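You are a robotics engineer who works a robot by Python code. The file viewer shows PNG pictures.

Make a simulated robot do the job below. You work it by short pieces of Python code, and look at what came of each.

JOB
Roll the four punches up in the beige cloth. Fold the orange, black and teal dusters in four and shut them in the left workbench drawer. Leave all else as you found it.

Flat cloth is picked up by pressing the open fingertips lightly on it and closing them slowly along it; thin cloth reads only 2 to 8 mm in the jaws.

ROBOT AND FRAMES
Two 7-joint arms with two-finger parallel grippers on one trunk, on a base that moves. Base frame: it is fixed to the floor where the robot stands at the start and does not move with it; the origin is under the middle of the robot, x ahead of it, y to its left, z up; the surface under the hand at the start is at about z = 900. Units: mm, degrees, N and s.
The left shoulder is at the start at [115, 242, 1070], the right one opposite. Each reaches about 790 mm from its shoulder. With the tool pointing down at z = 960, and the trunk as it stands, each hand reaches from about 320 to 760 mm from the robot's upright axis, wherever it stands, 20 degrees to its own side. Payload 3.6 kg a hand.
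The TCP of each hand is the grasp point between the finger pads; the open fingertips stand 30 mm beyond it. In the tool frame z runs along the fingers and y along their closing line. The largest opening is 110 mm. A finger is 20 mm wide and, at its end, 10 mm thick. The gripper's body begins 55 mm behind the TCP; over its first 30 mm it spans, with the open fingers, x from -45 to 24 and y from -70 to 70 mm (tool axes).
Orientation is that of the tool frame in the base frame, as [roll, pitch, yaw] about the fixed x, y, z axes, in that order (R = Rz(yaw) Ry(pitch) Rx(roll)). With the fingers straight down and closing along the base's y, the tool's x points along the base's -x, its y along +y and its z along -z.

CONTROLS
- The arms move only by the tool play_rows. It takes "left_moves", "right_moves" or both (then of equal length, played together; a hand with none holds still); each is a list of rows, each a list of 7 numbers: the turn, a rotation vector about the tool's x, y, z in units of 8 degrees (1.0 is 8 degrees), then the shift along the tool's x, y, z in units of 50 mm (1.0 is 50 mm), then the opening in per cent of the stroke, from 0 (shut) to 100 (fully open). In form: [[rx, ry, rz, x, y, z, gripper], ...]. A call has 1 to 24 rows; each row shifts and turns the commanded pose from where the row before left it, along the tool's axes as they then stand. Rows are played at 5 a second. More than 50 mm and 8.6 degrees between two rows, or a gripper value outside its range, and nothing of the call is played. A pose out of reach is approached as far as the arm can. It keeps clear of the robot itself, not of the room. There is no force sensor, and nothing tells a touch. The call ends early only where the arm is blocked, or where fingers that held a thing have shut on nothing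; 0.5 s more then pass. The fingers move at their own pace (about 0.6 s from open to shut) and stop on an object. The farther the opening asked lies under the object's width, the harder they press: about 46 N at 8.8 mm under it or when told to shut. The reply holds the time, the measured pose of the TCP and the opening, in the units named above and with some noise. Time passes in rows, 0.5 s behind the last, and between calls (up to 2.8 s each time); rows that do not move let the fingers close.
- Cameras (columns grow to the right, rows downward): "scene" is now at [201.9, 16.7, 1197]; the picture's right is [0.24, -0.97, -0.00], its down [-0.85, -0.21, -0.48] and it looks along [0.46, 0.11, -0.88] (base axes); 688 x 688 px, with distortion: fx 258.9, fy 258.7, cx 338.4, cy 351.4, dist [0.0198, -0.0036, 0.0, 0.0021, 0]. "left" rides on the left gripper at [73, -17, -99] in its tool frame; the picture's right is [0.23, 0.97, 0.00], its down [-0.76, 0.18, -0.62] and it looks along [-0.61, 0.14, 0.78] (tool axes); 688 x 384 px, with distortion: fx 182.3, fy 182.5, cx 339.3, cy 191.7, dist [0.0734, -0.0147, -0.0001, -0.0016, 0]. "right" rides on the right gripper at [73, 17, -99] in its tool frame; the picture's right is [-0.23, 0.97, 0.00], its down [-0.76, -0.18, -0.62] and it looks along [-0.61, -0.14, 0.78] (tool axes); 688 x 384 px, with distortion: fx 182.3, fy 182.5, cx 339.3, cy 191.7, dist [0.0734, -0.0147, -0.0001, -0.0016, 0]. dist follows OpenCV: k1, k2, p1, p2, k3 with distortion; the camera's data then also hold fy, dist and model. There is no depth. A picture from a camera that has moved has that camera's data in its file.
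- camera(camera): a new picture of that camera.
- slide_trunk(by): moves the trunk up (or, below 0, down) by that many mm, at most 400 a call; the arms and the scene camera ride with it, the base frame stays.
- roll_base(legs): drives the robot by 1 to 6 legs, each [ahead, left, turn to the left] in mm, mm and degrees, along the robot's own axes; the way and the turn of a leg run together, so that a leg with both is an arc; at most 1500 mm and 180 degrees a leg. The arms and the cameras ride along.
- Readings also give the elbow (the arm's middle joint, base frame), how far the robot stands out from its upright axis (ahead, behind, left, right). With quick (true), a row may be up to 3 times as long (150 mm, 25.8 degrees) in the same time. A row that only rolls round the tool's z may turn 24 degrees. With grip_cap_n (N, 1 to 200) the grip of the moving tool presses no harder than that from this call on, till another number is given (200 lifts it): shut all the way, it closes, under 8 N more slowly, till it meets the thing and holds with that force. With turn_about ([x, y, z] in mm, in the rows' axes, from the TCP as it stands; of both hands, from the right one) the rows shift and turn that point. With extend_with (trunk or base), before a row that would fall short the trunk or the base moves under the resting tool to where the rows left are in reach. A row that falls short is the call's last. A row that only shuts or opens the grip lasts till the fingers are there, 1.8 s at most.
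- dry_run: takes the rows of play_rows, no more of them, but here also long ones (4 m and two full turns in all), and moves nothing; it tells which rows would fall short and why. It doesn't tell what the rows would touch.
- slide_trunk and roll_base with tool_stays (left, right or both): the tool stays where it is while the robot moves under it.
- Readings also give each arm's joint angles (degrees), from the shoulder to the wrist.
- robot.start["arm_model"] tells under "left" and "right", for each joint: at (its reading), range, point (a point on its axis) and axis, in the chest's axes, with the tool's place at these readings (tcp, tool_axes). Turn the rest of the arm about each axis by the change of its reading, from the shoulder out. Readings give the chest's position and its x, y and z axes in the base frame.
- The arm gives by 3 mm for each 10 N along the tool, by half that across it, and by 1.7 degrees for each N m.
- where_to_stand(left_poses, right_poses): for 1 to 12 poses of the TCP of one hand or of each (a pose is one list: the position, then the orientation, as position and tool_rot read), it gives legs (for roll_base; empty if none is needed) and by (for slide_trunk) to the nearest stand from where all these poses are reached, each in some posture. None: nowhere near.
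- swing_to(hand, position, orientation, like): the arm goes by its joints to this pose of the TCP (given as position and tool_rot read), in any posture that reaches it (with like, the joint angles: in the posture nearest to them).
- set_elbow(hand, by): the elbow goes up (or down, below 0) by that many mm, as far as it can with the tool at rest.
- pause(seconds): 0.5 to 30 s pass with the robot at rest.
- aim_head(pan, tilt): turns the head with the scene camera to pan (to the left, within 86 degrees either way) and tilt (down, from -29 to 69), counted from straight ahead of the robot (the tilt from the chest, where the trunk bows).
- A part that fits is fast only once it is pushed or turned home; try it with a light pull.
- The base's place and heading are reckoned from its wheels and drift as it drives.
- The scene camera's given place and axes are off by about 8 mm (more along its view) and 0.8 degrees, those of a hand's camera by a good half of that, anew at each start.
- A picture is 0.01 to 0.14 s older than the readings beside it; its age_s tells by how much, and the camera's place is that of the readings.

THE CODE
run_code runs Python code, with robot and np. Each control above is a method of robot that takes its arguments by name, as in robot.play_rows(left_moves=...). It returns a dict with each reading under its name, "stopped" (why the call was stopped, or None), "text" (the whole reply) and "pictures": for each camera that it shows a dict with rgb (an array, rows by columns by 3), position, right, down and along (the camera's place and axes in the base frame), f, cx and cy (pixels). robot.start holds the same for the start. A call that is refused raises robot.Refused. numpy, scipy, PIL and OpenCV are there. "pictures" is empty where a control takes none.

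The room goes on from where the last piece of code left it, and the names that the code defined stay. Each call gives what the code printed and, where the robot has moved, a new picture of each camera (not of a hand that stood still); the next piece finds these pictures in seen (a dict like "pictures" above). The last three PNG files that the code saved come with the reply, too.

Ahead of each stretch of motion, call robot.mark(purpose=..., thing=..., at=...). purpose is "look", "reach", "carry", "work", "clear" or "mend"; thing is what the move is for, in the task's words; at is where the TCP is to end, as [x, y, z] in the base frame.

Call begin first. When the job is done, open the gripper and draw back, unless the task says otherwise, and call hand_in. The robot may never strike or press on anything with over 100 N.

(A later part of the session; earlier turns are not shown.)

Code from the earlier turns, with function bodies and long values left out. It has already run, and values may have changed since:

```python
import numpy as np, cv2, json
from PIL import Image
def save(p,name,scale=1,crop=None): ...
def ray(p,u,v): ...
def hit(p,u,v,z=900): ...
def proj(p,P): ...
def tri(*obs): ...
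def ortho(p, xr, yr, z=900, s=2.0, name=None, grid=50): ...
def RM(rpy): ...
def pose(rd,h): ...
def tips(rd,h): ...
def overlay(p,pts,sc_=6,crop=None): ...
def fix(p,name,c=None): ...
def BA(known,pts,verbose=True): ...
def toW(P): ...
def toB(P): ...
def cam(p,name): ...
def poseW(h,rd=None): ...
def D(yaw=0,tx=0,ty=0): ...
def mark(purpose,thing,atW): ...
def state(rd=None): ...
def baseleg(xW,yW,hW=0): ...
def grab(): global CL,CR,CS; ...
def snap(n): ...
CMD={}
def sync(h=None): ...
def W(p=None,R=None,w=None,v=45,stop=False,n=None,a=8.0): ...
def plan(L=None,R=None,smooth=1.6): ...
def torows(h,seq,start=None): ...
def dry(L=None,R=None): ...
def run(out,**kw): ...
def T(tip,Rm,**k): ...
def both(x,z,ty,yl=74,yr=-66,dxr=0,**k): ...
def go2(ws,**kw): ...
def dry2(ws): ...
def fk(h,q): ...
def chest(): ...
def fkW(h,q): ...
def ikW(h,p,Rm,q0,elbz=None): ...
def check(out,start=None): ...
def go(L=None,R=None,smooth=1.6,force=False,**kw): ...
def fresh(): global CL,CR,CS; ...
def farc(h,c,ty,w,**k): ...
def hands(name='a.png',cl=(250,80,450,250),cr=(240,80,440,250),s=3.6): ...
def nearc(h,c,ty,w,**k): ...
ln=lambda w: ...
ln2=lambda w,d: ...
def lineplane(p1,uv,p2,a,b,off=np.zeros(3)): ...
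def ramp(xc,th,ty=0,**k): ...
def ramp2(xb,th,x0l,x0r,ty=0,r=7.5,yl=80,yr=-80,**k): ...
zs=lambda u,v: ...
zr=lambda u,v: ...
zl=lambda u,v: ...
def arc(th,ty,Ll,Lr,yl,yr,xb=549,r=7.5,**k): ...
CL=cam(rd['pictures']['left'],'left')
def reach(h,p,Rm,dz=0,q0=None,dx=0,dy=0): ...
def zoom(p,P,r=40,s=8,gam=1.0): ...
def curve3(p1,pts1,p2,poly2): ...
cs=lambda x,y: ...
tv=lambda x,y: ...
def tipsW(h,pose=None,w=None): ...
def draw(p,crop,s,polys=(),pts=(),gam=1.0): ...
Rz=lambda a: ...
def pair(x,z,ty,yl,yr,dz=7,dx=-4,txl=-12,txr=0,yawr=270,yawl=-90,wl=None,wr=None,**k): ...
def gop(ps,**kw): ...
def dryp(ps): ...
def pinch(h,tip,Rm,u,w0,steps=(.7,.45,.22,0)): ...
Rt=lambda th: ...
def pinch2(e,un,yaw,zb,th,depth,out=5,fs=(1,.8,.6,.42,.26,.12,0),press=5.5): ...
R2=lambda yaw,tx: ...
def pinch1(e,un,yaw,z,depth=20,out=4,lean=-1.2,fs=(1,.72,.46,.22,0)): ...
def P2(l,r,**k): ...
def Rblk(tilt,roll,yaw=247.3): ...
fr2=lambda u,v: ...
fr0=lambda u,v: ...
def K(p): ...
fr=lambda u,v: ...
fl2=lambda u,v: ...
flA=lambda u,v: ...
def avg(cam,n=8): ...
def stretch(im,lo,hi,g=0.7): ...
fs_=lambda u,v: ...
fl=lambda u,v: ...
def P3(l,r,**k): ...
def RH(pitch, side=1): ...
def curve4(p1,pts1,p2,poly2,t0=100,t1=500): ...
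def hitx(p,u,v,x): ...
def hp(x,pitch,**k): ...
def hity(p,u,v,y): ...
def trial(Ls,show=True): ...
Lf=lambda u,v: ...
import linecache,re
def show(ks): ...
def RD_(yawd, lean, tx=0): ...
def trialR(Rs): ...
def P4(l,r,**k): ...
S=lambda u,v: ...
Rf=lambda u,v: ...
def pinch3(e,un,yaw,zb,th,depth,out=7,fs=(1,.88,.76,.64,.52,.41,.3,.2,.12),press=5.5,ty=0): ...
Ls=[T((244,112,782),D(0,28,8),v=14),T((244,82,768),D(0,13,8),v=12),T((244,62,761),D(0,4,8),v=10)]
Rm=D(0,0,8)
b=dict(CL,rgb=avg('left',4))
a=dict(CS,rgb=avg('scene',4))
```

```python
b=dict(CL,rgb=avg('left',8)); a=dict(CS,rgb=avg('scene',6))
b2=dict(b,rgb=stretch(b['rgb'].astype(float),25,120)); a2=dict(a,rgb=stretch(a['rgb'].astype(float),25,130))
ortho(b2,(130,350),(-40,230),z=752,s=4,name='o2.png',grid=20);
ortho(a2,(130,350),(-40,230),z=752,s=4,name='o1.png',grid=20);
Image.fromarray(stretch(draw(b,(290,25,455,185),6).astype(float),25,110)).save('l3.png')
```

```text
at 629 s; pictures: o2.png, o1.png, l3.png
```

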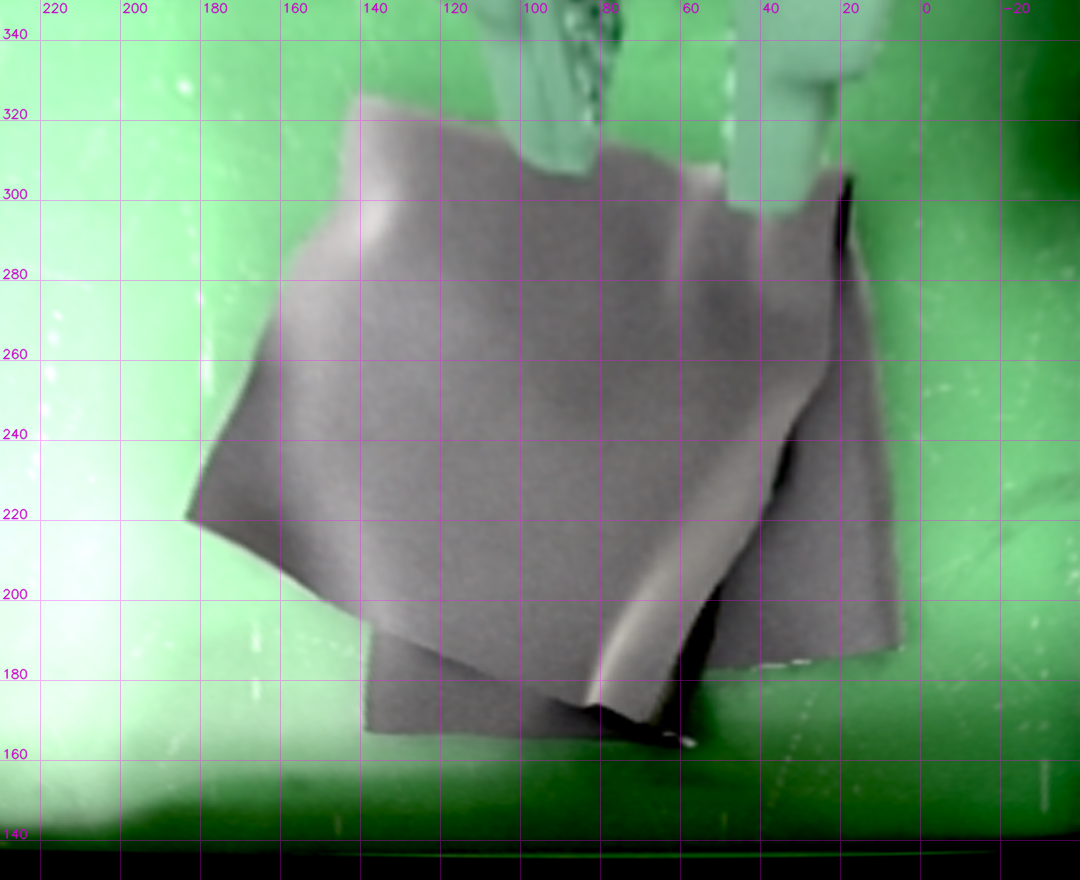

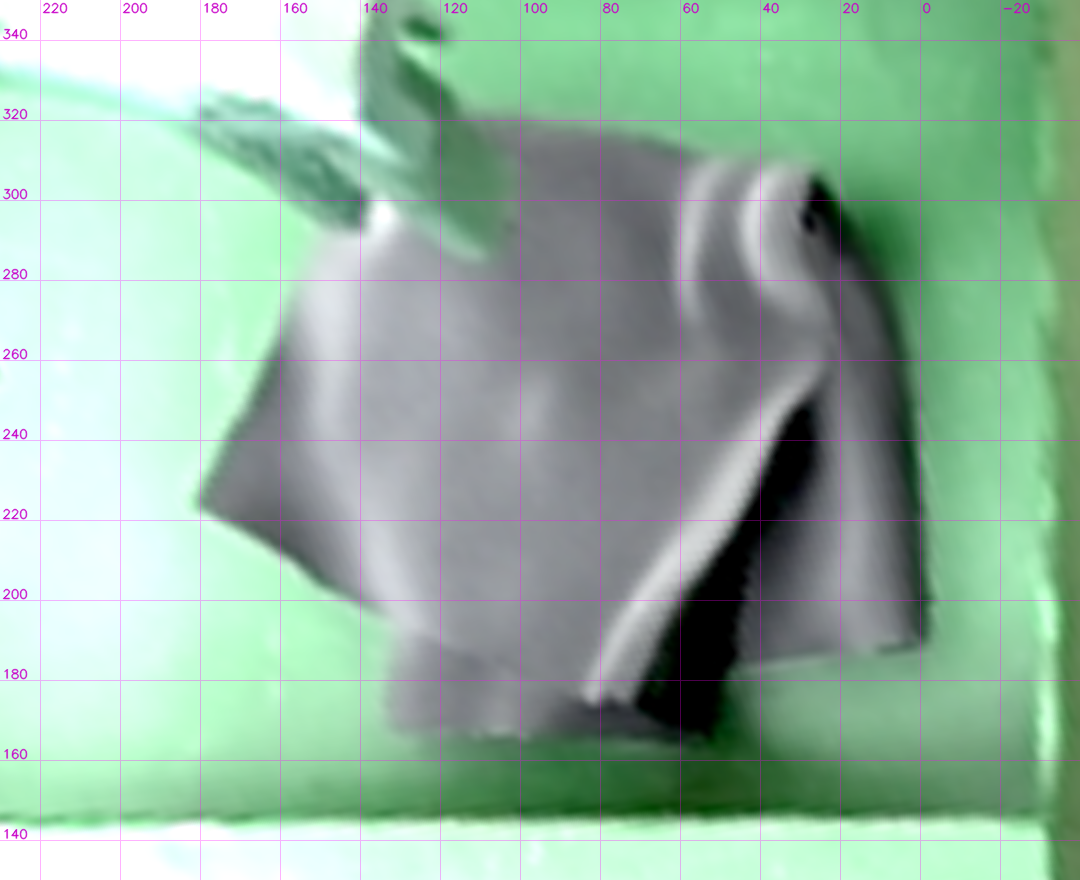

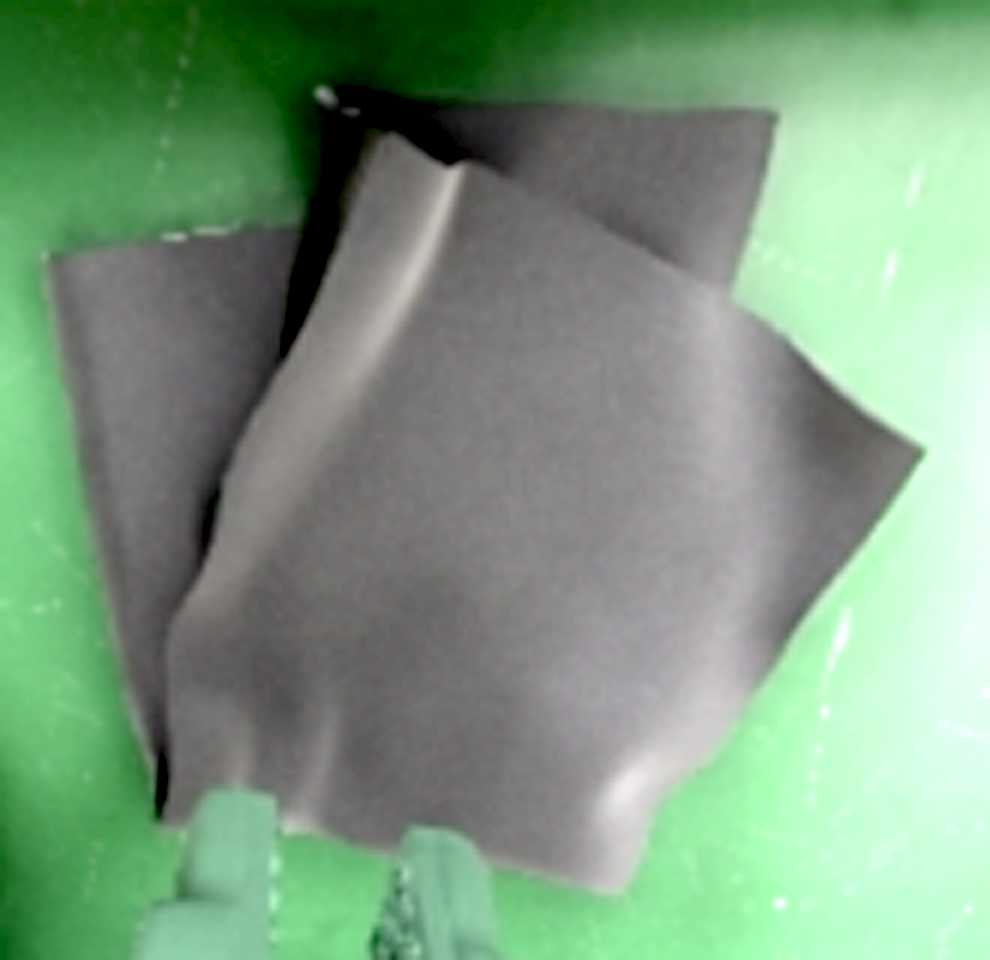

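```python
Rm=D(-25,0,8); pc=np.array([189,64,0.])
mark('mend','black duster: standing folded edge',pc+[4,0,793])
r=go(L=[T(pc+[5,0,815],Rm,w=38,v=30),T(pc+[0,0,764],Rm,v=14)])
fresh(); Image.fromarray(stretch(draw(dict(CL,rgb=avg('left',5)),(240,60,480,260),4.5).astype(float),20,130)).save('l3.png')
print(CMD['left'][0]+Rm@[100,-17,-95])
```

```text
left [192.2  62.9 793.4] err [-1.  -1.1 -0.3] rot 0.2 w 37.4 rows 7 q [50, 63, -90, 124, 80, -86, 66]
[109.5  90.9 901.4]
at 631 s; pictures: scene, left, l3.png
```

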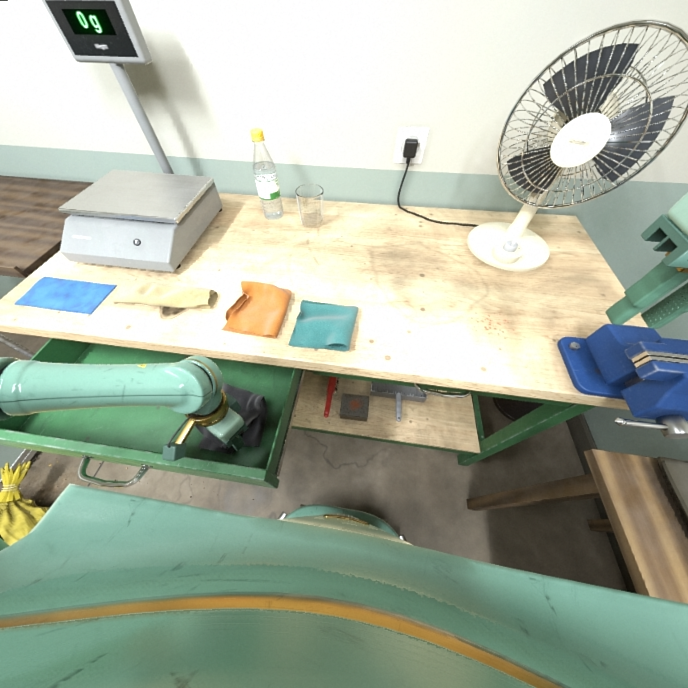

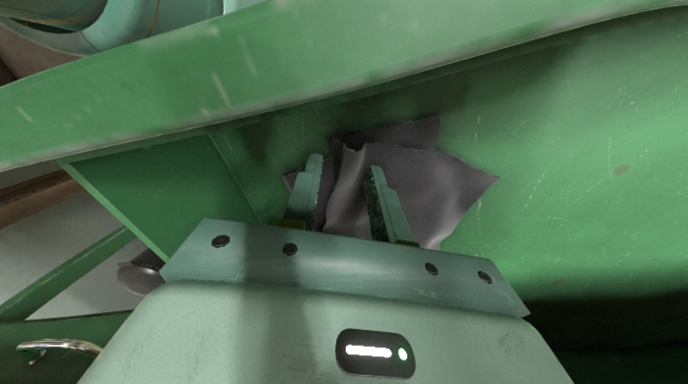

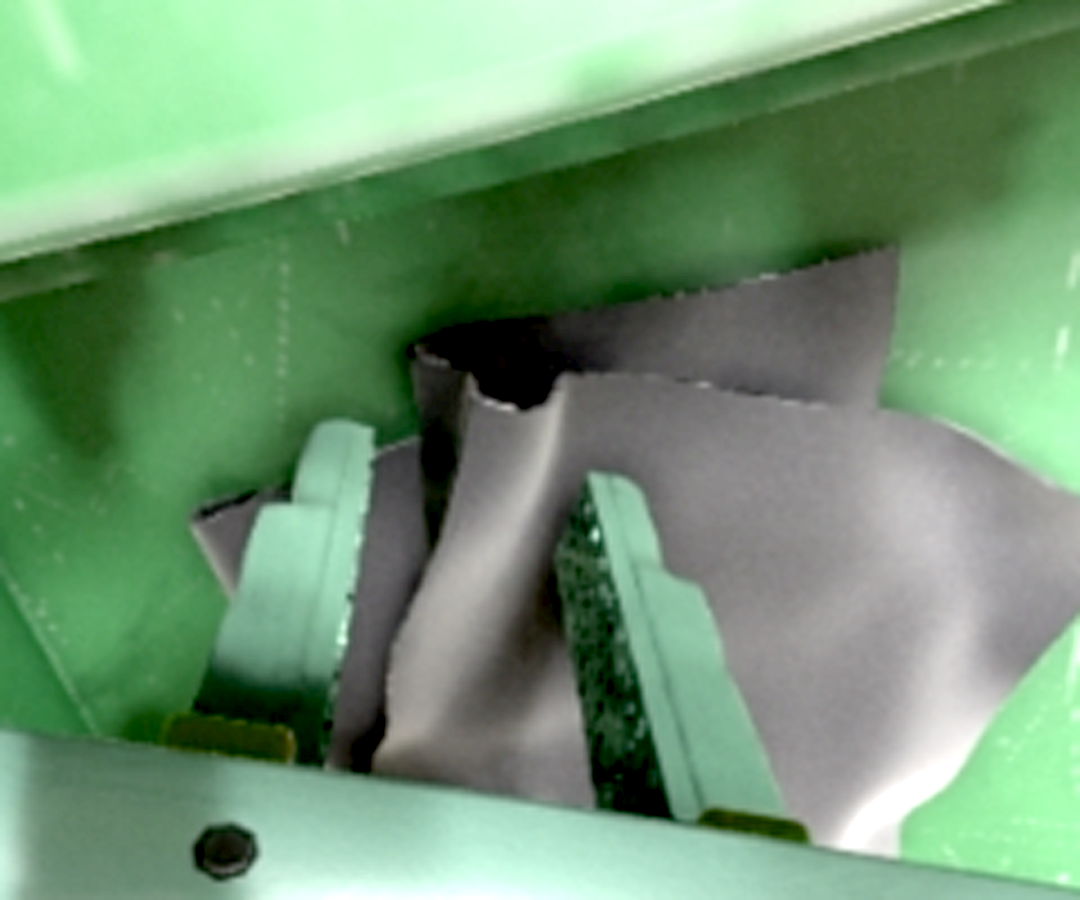

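```python
try:
    r=go(L=[T(pc+[-1,-2,762],Rm,w=28,n=1),W(w=18,n=1),W(w=9,n=1),W(w=0,n=1),W(n=2,stop=True)],smooth=0,grip_cap_n=15)
    r=go(L=[T((184,45,768),D(-14,2,8),v=8),T((183,26,765),D(-4,4,8),v=8)])
except RuntimeError as ex: print(ex)
fresh(); Image.fromarray(np.hstack([stretch(draw(dict(CL,rgb=avg('left',5)),(280,60,520,260),4.5).astype(float),20,130),draw(CS,(170,360,282,472),8.04,gam=0.6)[:900]])).save('l3.png')
```

```text
left [191.4  60.8 791.9] err [-0.7 -1.2  0.2] rot 0.3 w 2.4 rows 6 q [50, 63, -90, 124, 80, -86, 66]
left [186.9  23.1 795.2] err [-0.2 -0.8  0.6] rot 0.2 w 2.4 rows 5 q [51, 55, -91, 125, 82, -97, 101]
at 636 s; pictures: scene, left, l3.png
```

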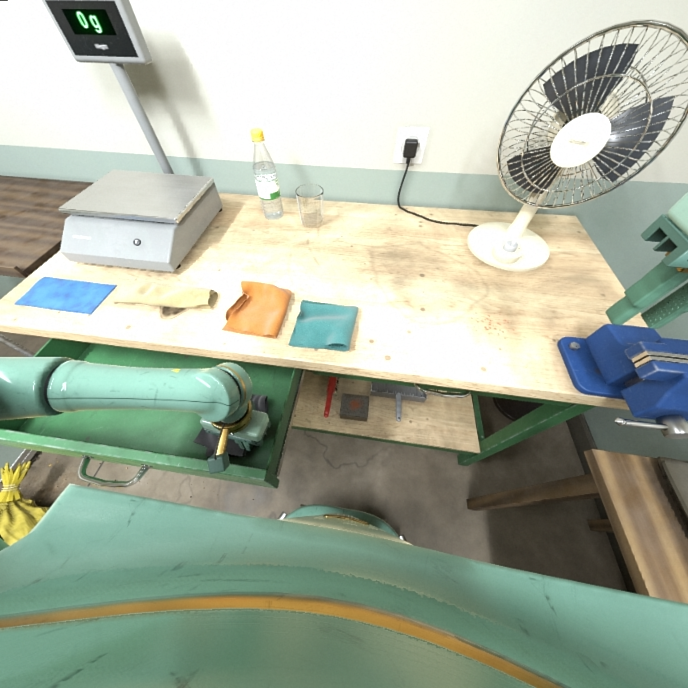

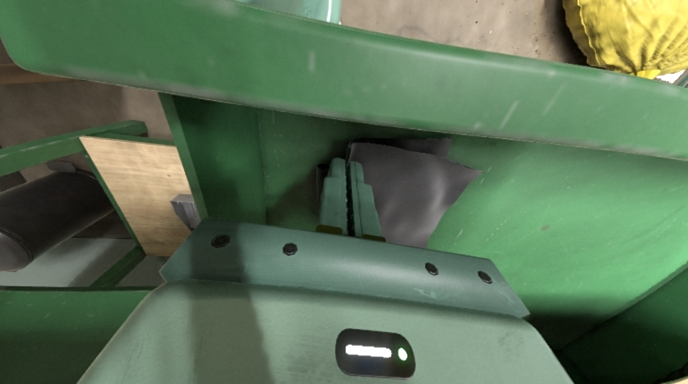

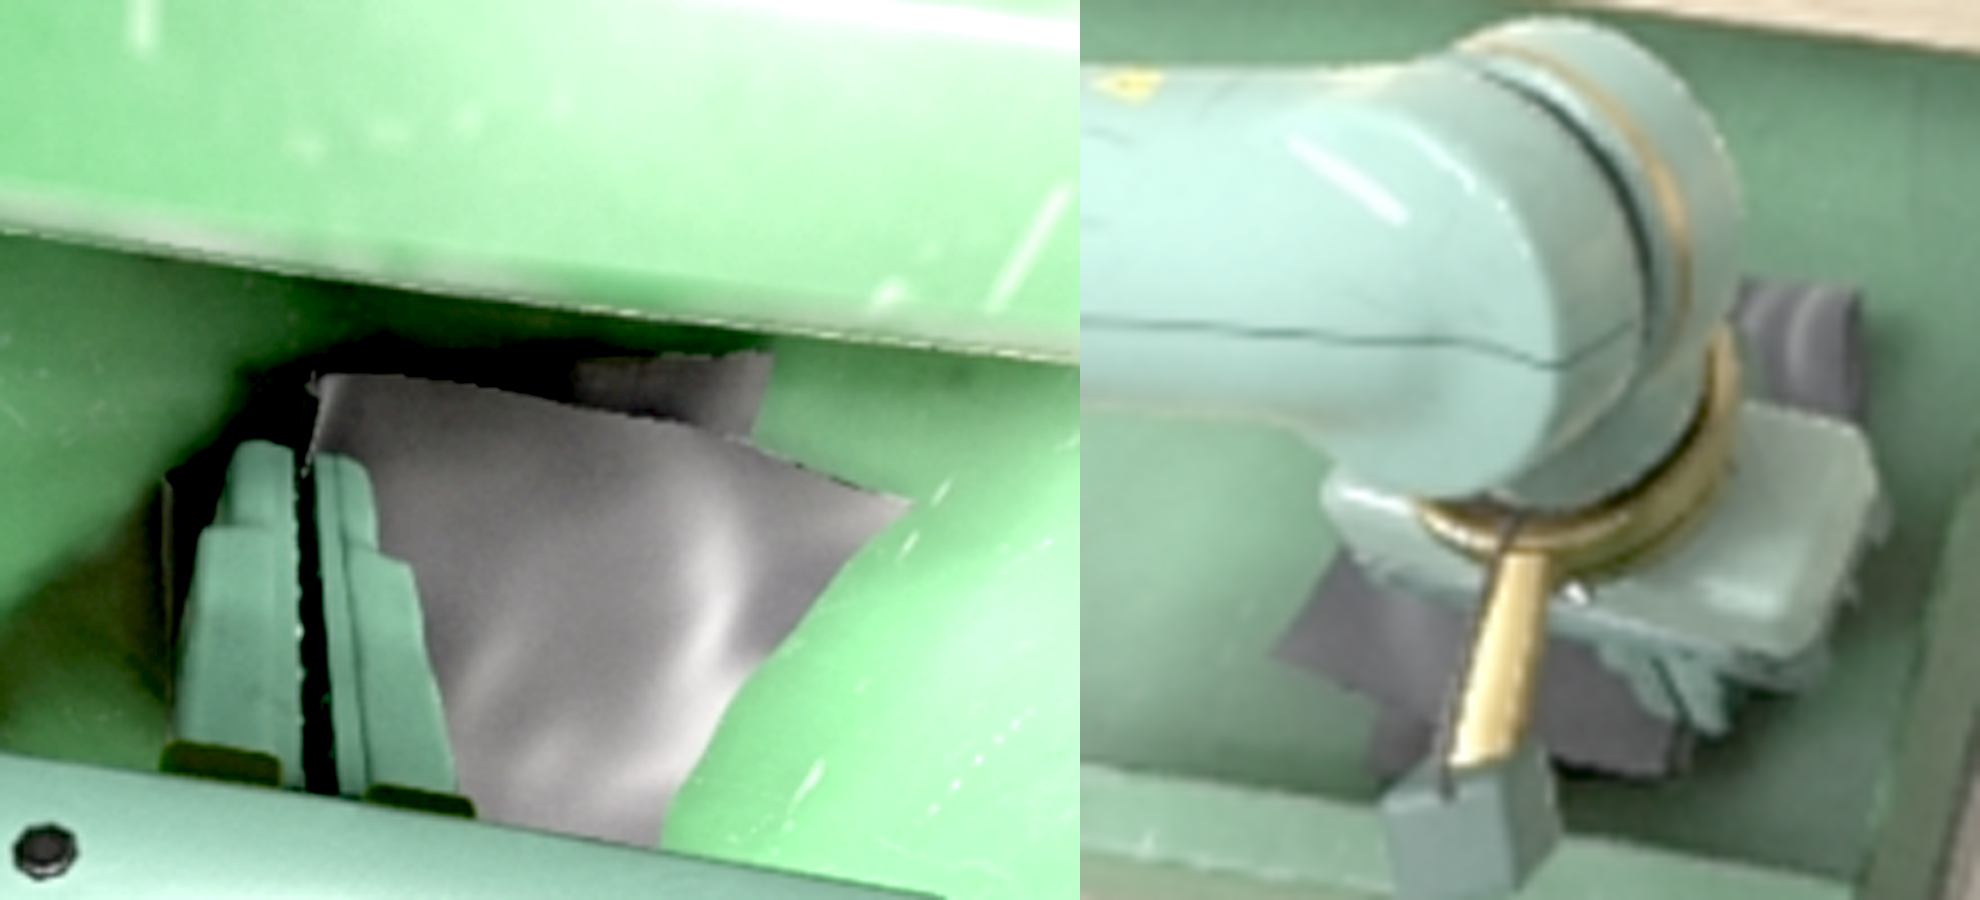

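```python
import inspect
state()
fresh()
```

```text
left [186.9  23.1 795.2] yaw,tx,ty [-3.9  4.2  8. ] w 2.4 q [51, 55, -91, 125, 82, -97, 101] elb [ 132.  272. 1077.]
right [ 307.  -496.7 1154.7] yaw,tx,ty [179.8  -0.1  -0.2] w 26.1 q [141, 62, -118, 121, -103, 110, 19] elb [ 113. -712. 1333.]
t 635.9 stopped None base [-137.5, -330.6, -6.1] chest [ -32. -207. 1226.]
at 636 s; pictures: none, as the robot has not moved
```

```python
save(draw(CS,(0,200,688,688),1.8,gam=0.7),'s300.png')
save(draw(CL,(0,0,688,384),1.8,gam=0.5),'l300.png')
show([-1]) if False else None
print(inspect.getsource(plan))
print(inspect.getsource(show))
```

```text
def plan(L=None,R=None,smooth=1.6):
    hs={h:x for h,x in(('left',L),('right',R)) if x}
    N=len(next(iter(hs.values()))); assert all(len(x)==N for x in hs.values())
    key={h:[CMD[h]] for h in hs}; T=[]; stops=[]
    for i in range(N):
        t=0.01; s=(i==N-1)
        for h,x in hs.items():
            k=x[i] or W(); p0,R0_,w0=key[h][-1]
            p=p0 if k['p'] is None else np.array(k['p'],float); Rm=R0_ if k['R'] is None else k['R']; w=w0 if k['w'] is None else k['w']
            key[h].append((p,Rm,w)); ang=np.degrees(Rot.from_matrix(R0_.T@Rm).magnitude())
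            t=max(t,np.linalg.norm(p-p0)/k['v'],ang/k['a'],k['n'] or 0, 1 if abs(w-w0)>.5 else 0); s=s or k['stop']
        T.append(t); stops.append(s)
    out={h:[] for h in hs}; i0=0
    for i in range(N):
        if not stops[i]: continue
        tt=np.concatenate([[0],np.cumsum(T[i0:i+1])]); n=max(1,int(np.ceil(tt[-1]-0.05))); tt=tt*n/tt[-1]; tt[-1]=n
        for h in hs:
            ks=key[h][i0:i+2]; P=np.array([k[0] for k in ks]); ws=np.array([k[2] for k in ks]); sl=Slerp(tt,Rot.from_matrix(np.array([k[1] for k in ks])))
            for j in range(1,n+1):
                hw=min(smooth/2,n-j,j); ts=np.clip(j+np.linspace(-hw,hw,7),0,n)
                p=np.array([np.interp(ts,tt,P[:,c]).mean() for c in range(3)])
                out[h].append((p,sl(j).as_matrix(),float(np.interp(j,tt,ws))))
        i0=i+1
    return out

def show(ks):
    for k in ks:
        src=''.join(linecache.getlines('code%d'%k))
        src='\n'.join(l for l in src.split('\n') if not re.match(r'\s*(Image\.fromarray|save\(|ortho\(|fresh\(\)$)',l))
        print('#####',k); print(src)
at 636 s; pictures: s300.png, l300.png
```

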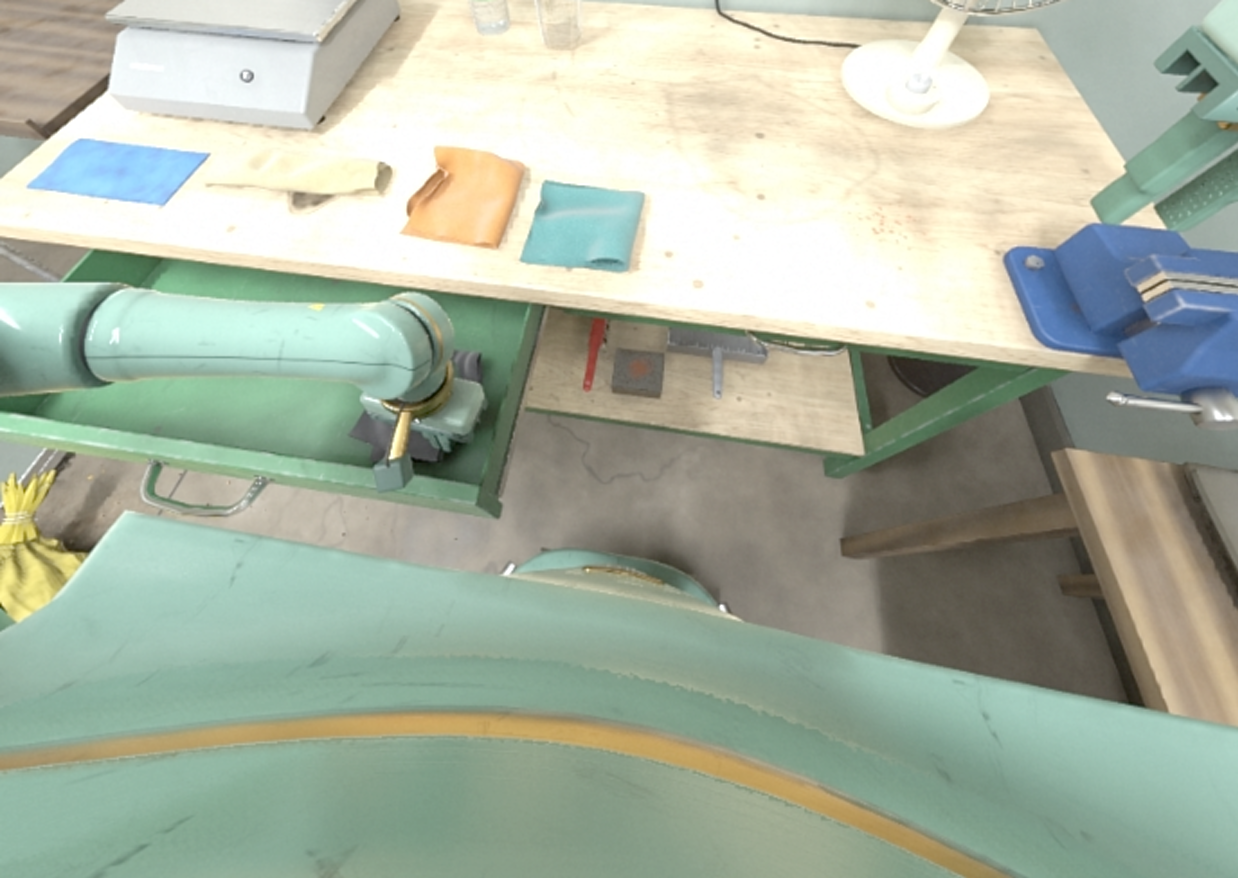

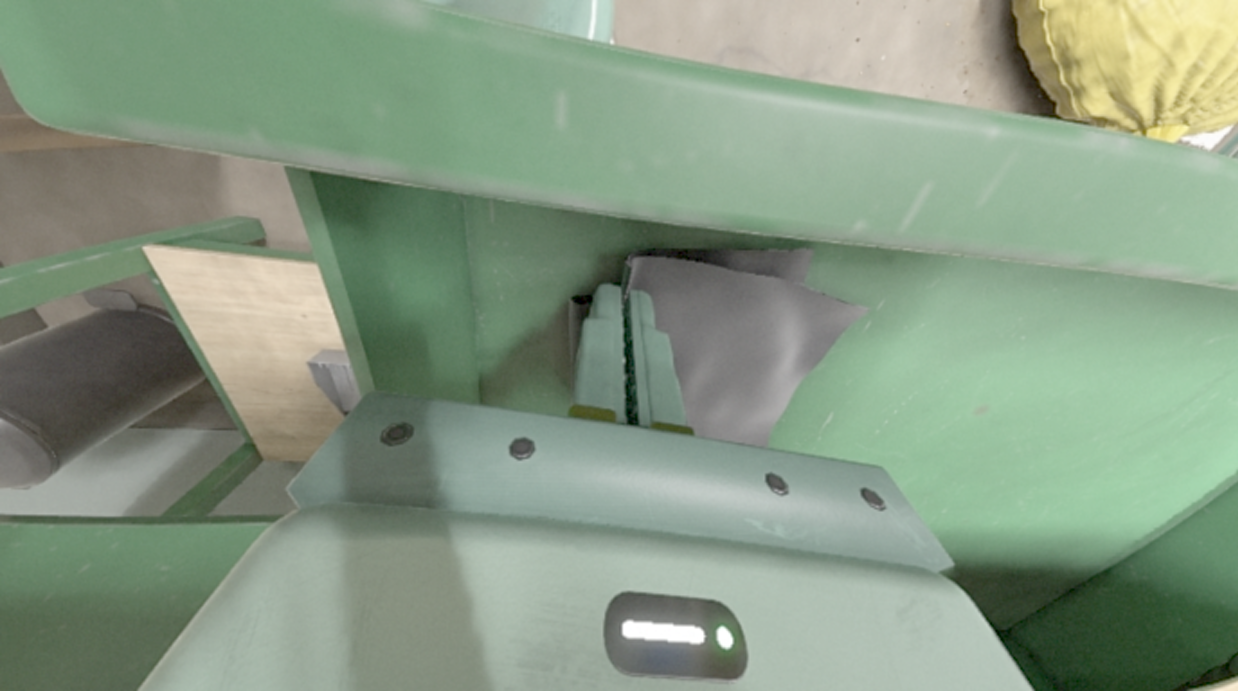

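```python
ks=[k for k in range(280,305) if linecache.getlines('code%d'%k)]
print(ks)
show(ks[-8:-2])
a=avg('left',6)
save(draw(dict(CL,rgb=np.clip(a,0,255).astype(np.uint8)),(270,110,510,270),5,gam=0.45),'l301.png')
a=avg('scene',6)
save(draw(dict(CS,rgb=np.clip(a,0,255).astype(np.uint8)),(170,370,310,490),8,gam=0.5),'s301.png')
```

```text
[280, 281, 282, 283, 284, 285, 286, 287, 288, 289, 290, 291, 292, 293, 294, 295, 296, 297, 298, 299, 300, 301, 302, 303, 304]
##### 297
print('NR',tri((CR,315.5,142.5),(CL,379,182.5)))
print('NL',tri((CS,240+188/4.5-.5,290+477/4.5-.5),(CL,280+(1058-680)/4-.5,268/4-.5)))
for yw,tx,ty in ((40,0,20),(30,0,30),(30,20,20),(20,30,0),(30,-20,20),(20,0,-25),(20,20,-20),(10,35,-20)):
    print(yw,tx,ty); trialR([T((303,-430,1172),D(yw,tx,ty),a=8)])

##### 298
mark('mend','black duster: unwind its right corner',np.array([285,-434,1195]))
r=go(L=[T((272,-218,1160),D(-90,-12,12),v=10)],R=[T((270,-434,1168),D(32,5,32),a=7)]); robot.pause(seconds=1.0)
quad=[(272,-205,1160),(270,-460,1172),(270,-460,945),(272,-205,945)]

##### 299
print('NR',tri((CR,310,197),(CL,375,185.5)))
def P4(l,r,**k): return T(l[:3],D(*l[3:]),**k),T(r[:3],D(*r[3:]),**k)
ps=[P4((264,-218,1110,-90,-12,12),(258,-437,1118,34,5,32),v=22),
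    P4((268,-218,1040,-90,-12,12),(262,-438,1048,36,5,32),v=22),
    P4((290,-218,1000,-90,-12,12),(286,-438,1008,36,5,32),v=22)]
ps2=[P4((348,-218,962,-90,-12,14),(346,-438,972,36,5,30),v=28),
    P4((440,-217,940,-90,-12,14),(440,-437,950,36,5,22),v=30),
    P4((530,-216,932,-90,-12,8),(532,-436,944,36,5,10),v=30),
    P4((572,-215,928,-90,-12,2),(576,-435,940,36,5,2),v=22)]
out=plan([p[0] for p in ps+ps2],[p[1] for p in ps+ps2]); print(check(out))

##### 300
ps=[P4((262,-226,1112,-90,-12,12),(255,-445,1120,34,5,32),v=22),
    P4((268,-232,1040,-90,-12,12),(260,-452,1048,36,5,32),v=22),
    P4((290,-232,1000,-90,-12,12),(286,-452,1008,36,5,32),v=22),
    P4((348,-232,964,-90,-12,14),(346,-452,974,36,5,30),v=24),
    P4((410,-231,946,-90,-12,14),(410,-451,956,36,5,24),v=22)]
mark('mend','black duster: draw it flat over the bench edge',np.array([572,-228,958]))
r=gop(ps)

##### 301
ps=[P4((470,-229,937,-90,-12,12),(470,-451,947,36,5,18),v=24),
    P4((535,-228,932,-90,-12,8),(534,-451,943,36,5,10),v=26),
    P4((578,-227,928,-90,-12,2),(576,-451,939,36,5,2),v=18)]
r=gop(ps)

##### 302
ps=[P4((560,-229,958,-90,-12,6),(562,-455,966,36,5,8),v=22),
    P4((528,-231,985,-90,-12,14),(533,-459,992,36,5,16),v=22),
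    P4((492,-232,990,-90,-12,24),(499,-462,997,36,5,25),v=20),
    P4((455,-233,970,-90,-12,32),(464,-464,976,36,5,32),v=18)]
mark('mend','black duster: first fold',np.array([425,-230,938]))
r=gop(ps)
at 636 s; pictures: l301.png, s301.png
```

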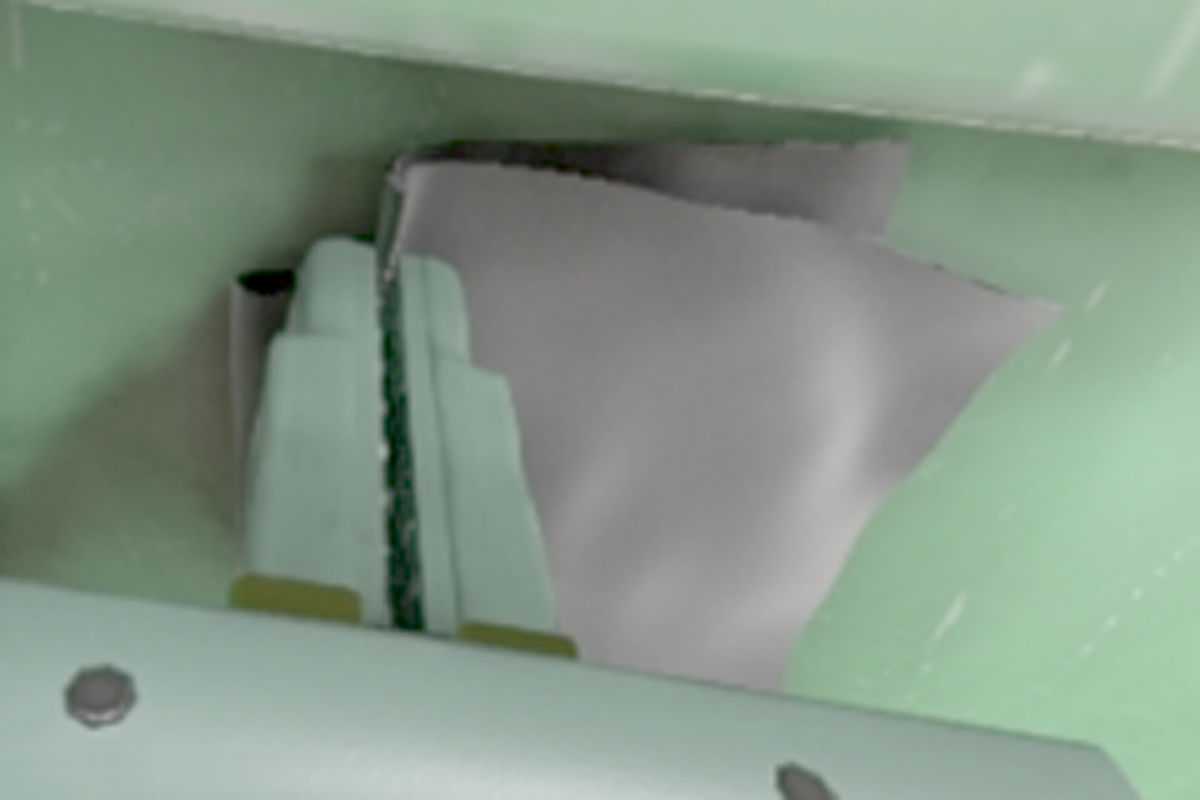

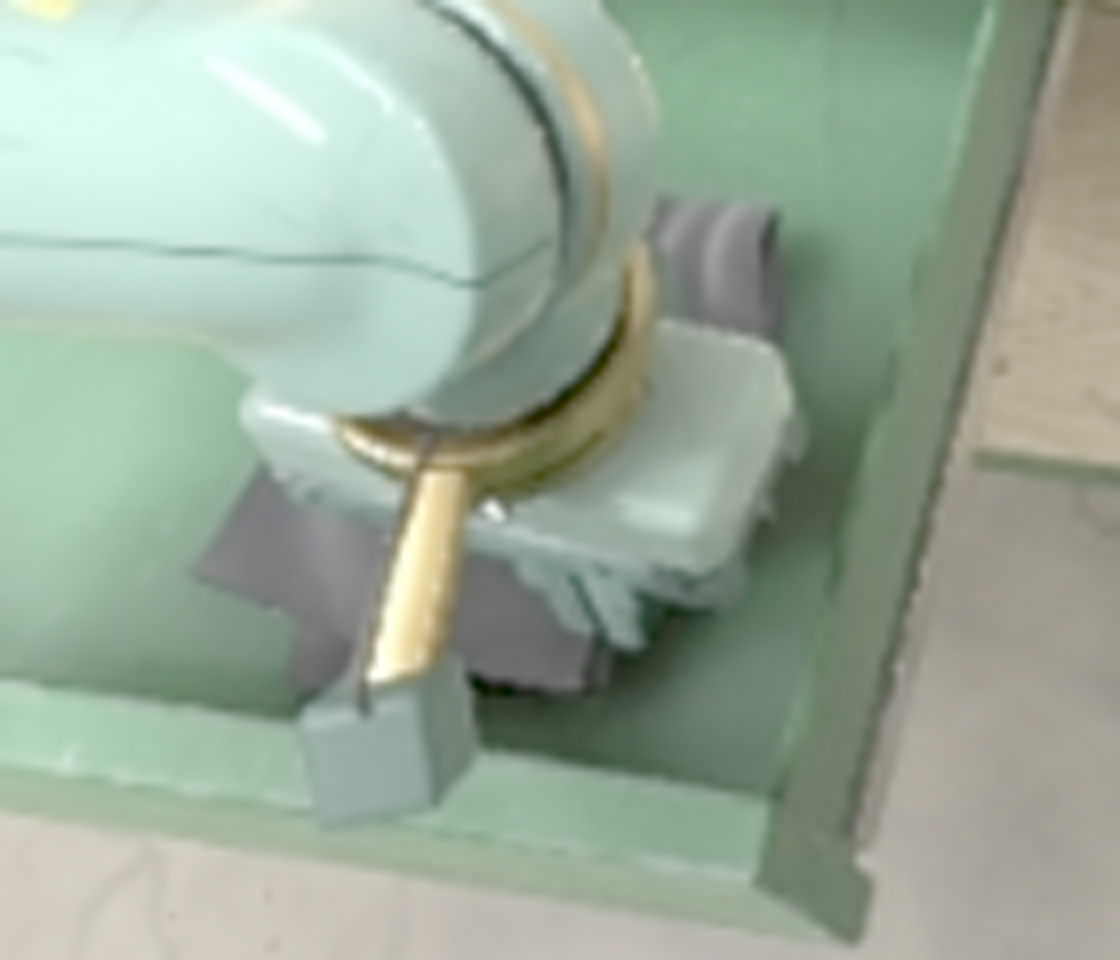

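```python
mark('clear','black duster',np.array([235,55,910]))
Ls=[T((183,20,765),D(-4,2,8),w=14,n=1),T((183,13,764),D(-4,0,8),w=26,n=1),T((183,4,763),D(-4,-4,8),w=23,n=1),T((183,-4,763),D(-4,-8,8),w=19,n=1),T((183,-8,770),D(-4,-10,8),w=18,n=1),T((186,-4,797),D(-4,-9,8),n=1),T((205,20,840),D(-6,-5,6),v=30),T((240,60,880),D(-14,0,3),v=30)]
r=go(L=Ls)
fresh(); b=dict(CL,rgb=avg('left',6)); a=dict(CS,rgb=avg('scene',5))
b2=dict(b,rgb=stretch(b['rgb'].astype(float),20,130))
ortho(b2,(130,360),(-50,220),752,4,'o302.png')
save(draw(dict(a,rgb=np.clip(a['rgb'],0,255).astype(np.uint8)),(160,360,310,480),7,gam=0.55),'s302.png')
```

```text
left [241.6  59.8 910.6] err [ 0.  -0.2  0.6] rot 0.3 w 19.3 rows 10 q [64, 68, -82, 133, 100, -101, 84]
at 639 s; pictures: scene, left, o302.png, s302.png
```

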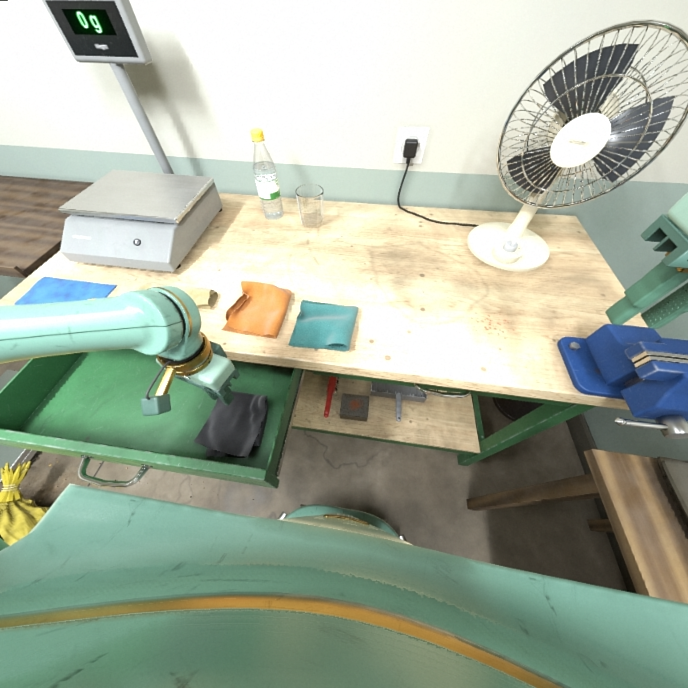

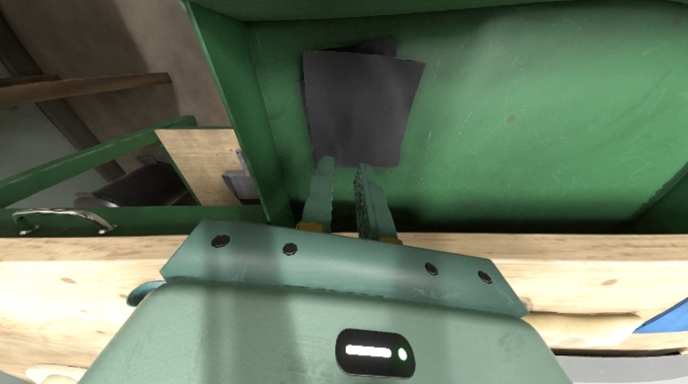

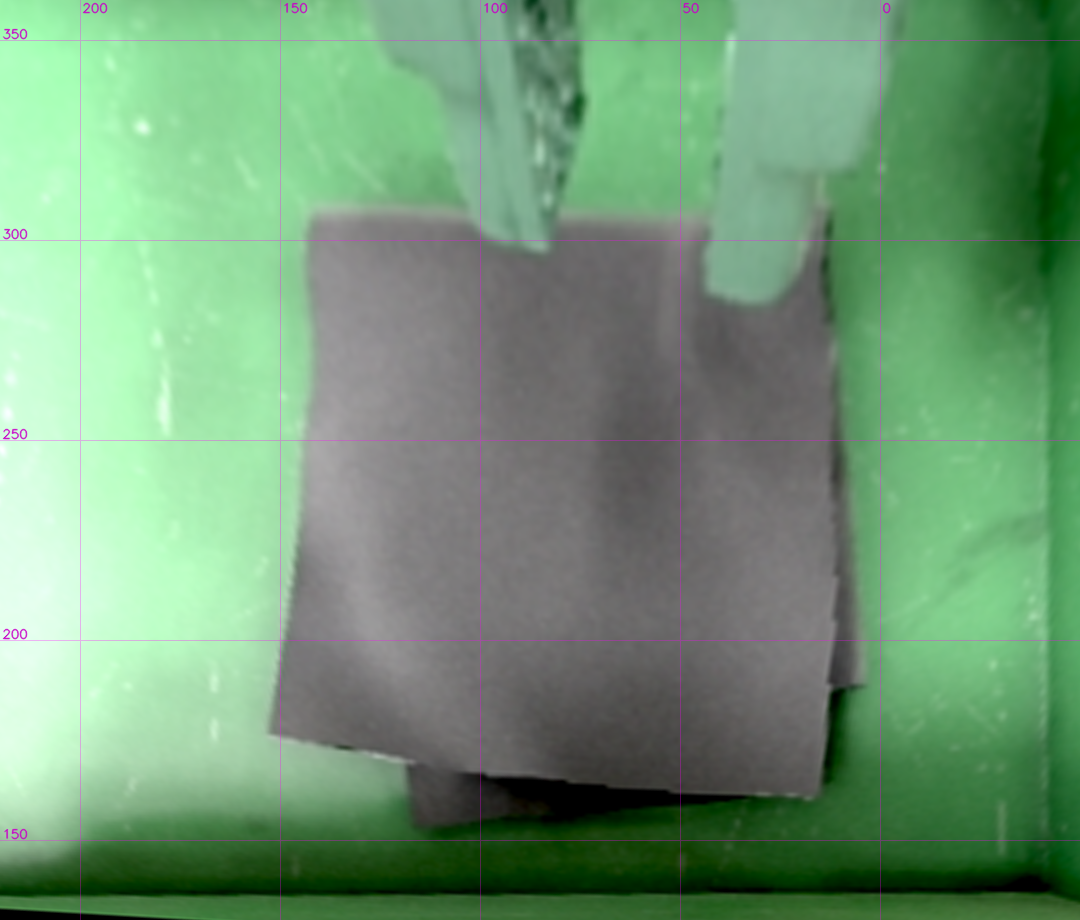

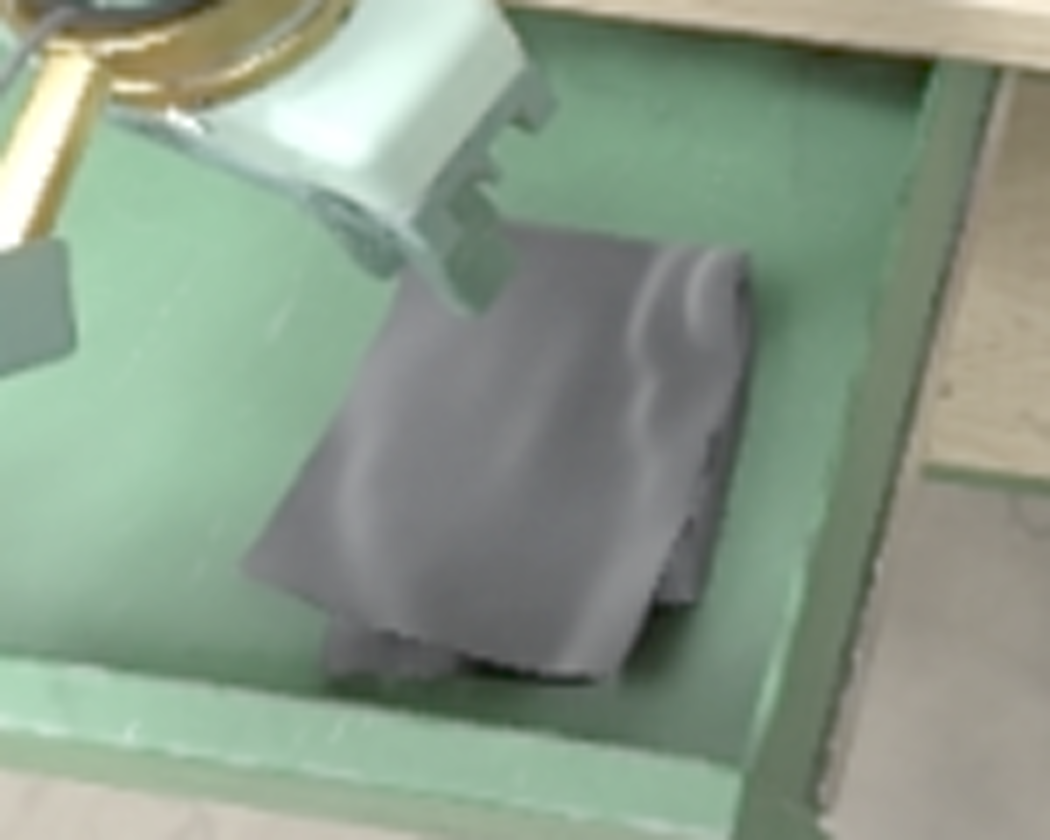

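```python
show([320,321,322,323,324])
a=dict(CS,rgb=np.clip(avg('scene',6),0,255).astype(np.uint8))
ortho(a,(340,580),(-220,170),905,3.2,'o303.png')
save(draw(a,(215,270,375,365),7),'s303.png')
```

```text
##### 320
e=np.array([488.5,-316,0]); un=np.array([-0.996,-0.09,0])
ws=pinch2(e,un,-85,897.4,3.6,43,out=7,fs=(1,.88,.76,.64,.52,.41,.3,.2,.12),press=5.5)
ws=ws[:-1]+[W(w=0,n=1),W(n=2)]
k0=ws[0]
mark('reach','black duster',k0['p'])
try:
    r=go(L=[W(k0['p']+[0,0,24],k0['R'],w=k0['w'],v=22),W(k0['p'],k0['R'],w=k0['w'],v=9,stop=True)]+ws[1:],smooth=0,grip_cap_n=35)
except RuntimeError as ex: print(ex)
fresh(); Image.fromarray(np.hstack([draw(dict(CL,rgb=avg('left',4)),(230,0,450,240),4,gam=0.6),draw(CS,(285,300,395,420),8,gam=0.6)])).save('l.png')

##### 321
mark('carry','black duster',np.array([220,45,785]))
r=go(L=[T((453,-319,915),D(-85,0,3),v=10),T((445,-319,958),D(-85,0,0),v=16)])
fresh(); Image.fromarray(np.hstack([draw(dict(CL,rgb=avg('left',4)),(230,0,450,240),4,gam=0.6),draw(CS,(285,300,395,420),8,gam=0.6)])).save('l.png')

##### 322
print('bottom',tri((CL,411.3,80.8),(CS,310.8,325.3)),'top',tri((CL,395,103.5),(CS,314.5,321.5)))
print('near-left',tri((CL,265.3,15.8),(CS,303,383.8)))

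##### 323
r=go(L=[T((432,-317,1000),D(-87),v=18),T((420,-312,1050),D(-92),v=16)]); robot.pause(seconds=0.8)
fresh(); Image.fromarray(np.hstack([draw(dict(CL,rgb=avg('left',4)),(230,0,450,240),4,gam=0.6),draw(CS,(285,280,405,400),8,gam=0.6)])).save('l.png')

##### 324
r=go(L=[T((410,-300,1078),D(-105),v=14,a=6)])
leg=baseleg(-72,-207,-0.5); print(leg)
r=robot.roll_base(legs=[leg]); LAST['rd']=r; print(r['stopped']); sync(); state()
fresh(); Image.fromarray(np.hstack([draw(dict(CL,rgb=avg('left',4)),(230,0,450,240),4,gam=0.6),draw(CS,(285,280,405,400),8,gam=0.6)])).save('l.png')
at 639 s; pictures: o303.png, s303.png
```

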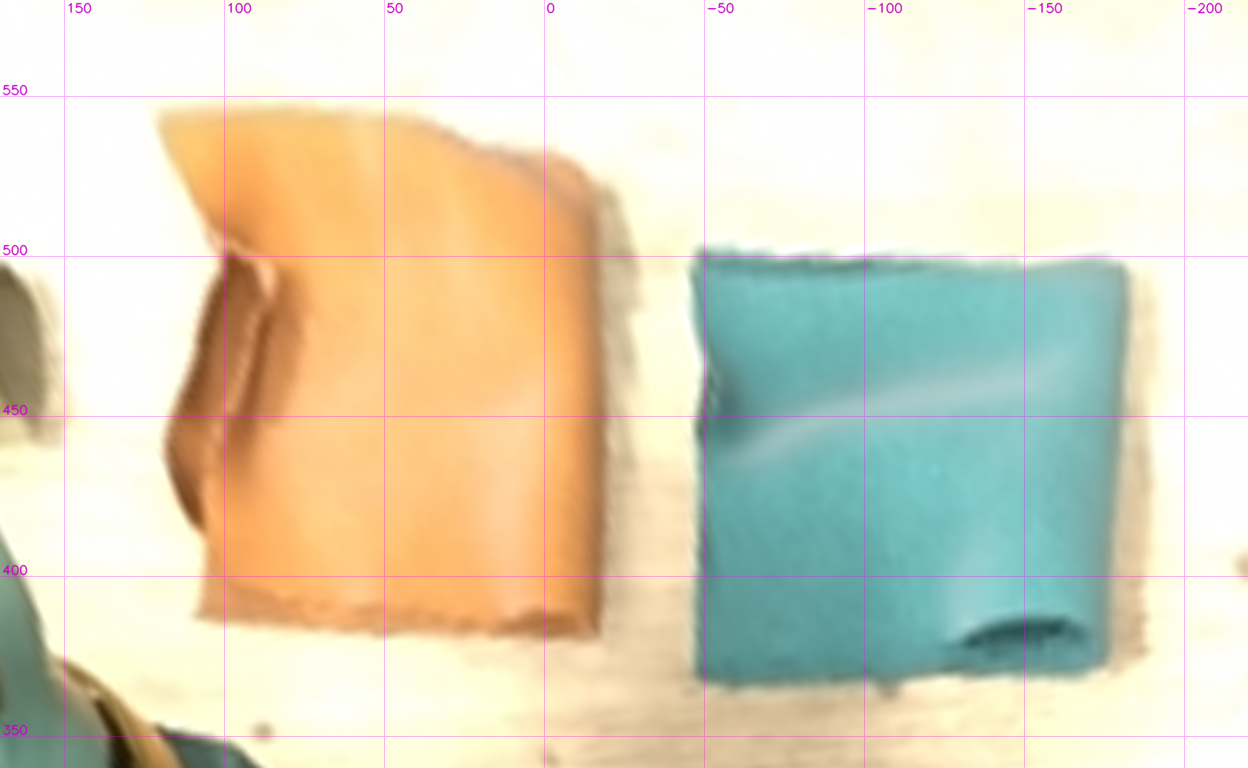

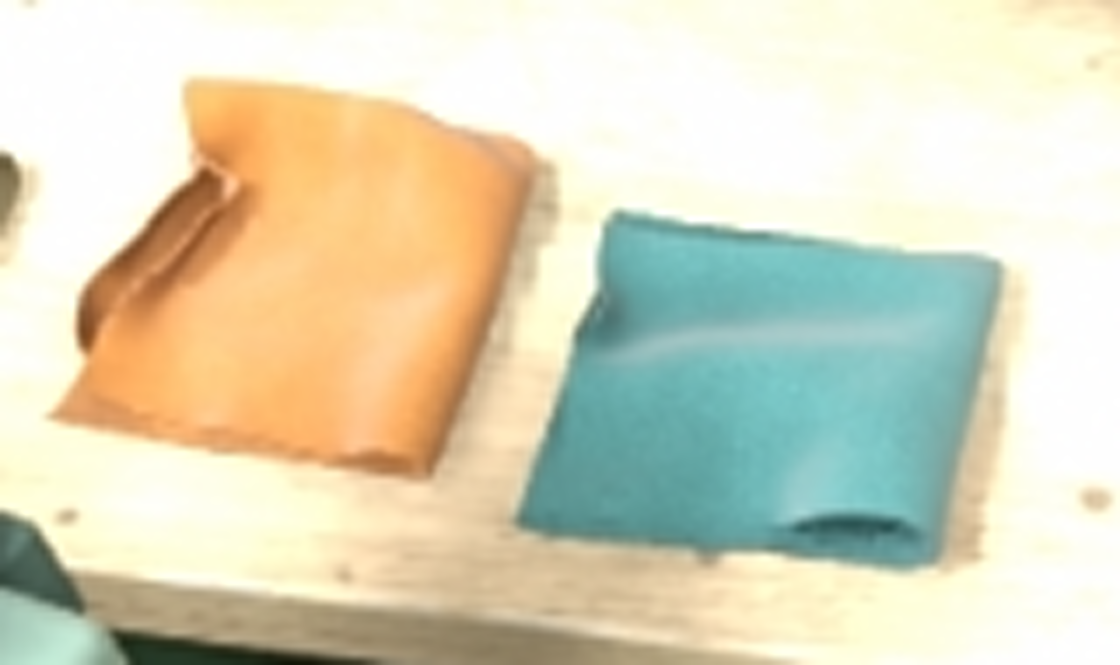

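```python
e=np.array([498,-109,0]); un=np.array([-1,0.02,0])
ws=pinch3(e,un,-91,897.4,3.6,43); k0=ws[0]
mark('reach','teal duster',k0['p'])
Ls=[T((285,30,945),D(-35,0,2),w=30,v=36),T((385,-55,968),D(-68,0,2),w=44,v=40),W(k0['p']+[-8,5,52],k0['R'],w=k0['w'],v=32),W(k0['p']+[0,0,36],k0['R'],v=16)]
r=go(L=Ls)
fresh(); b=dict(CL,rgb=np.clip(avg('left',5),0,255).astype(np.uint8))
ortho(b,(350,550),(-210,0),904,4.5,'o304.png')
save(draw(b,(200,0,480,240),4),'l304.png')
```

```text
left [ 481.2 -110.   960.2] err [-0.7 -1.4  0.3] rot 0.1 w 50.4 rows 12 q [77, 15, -70, 68, 112, -122, 0]
at 641 s; pictures: scene, left, o304.png, l304.png
```

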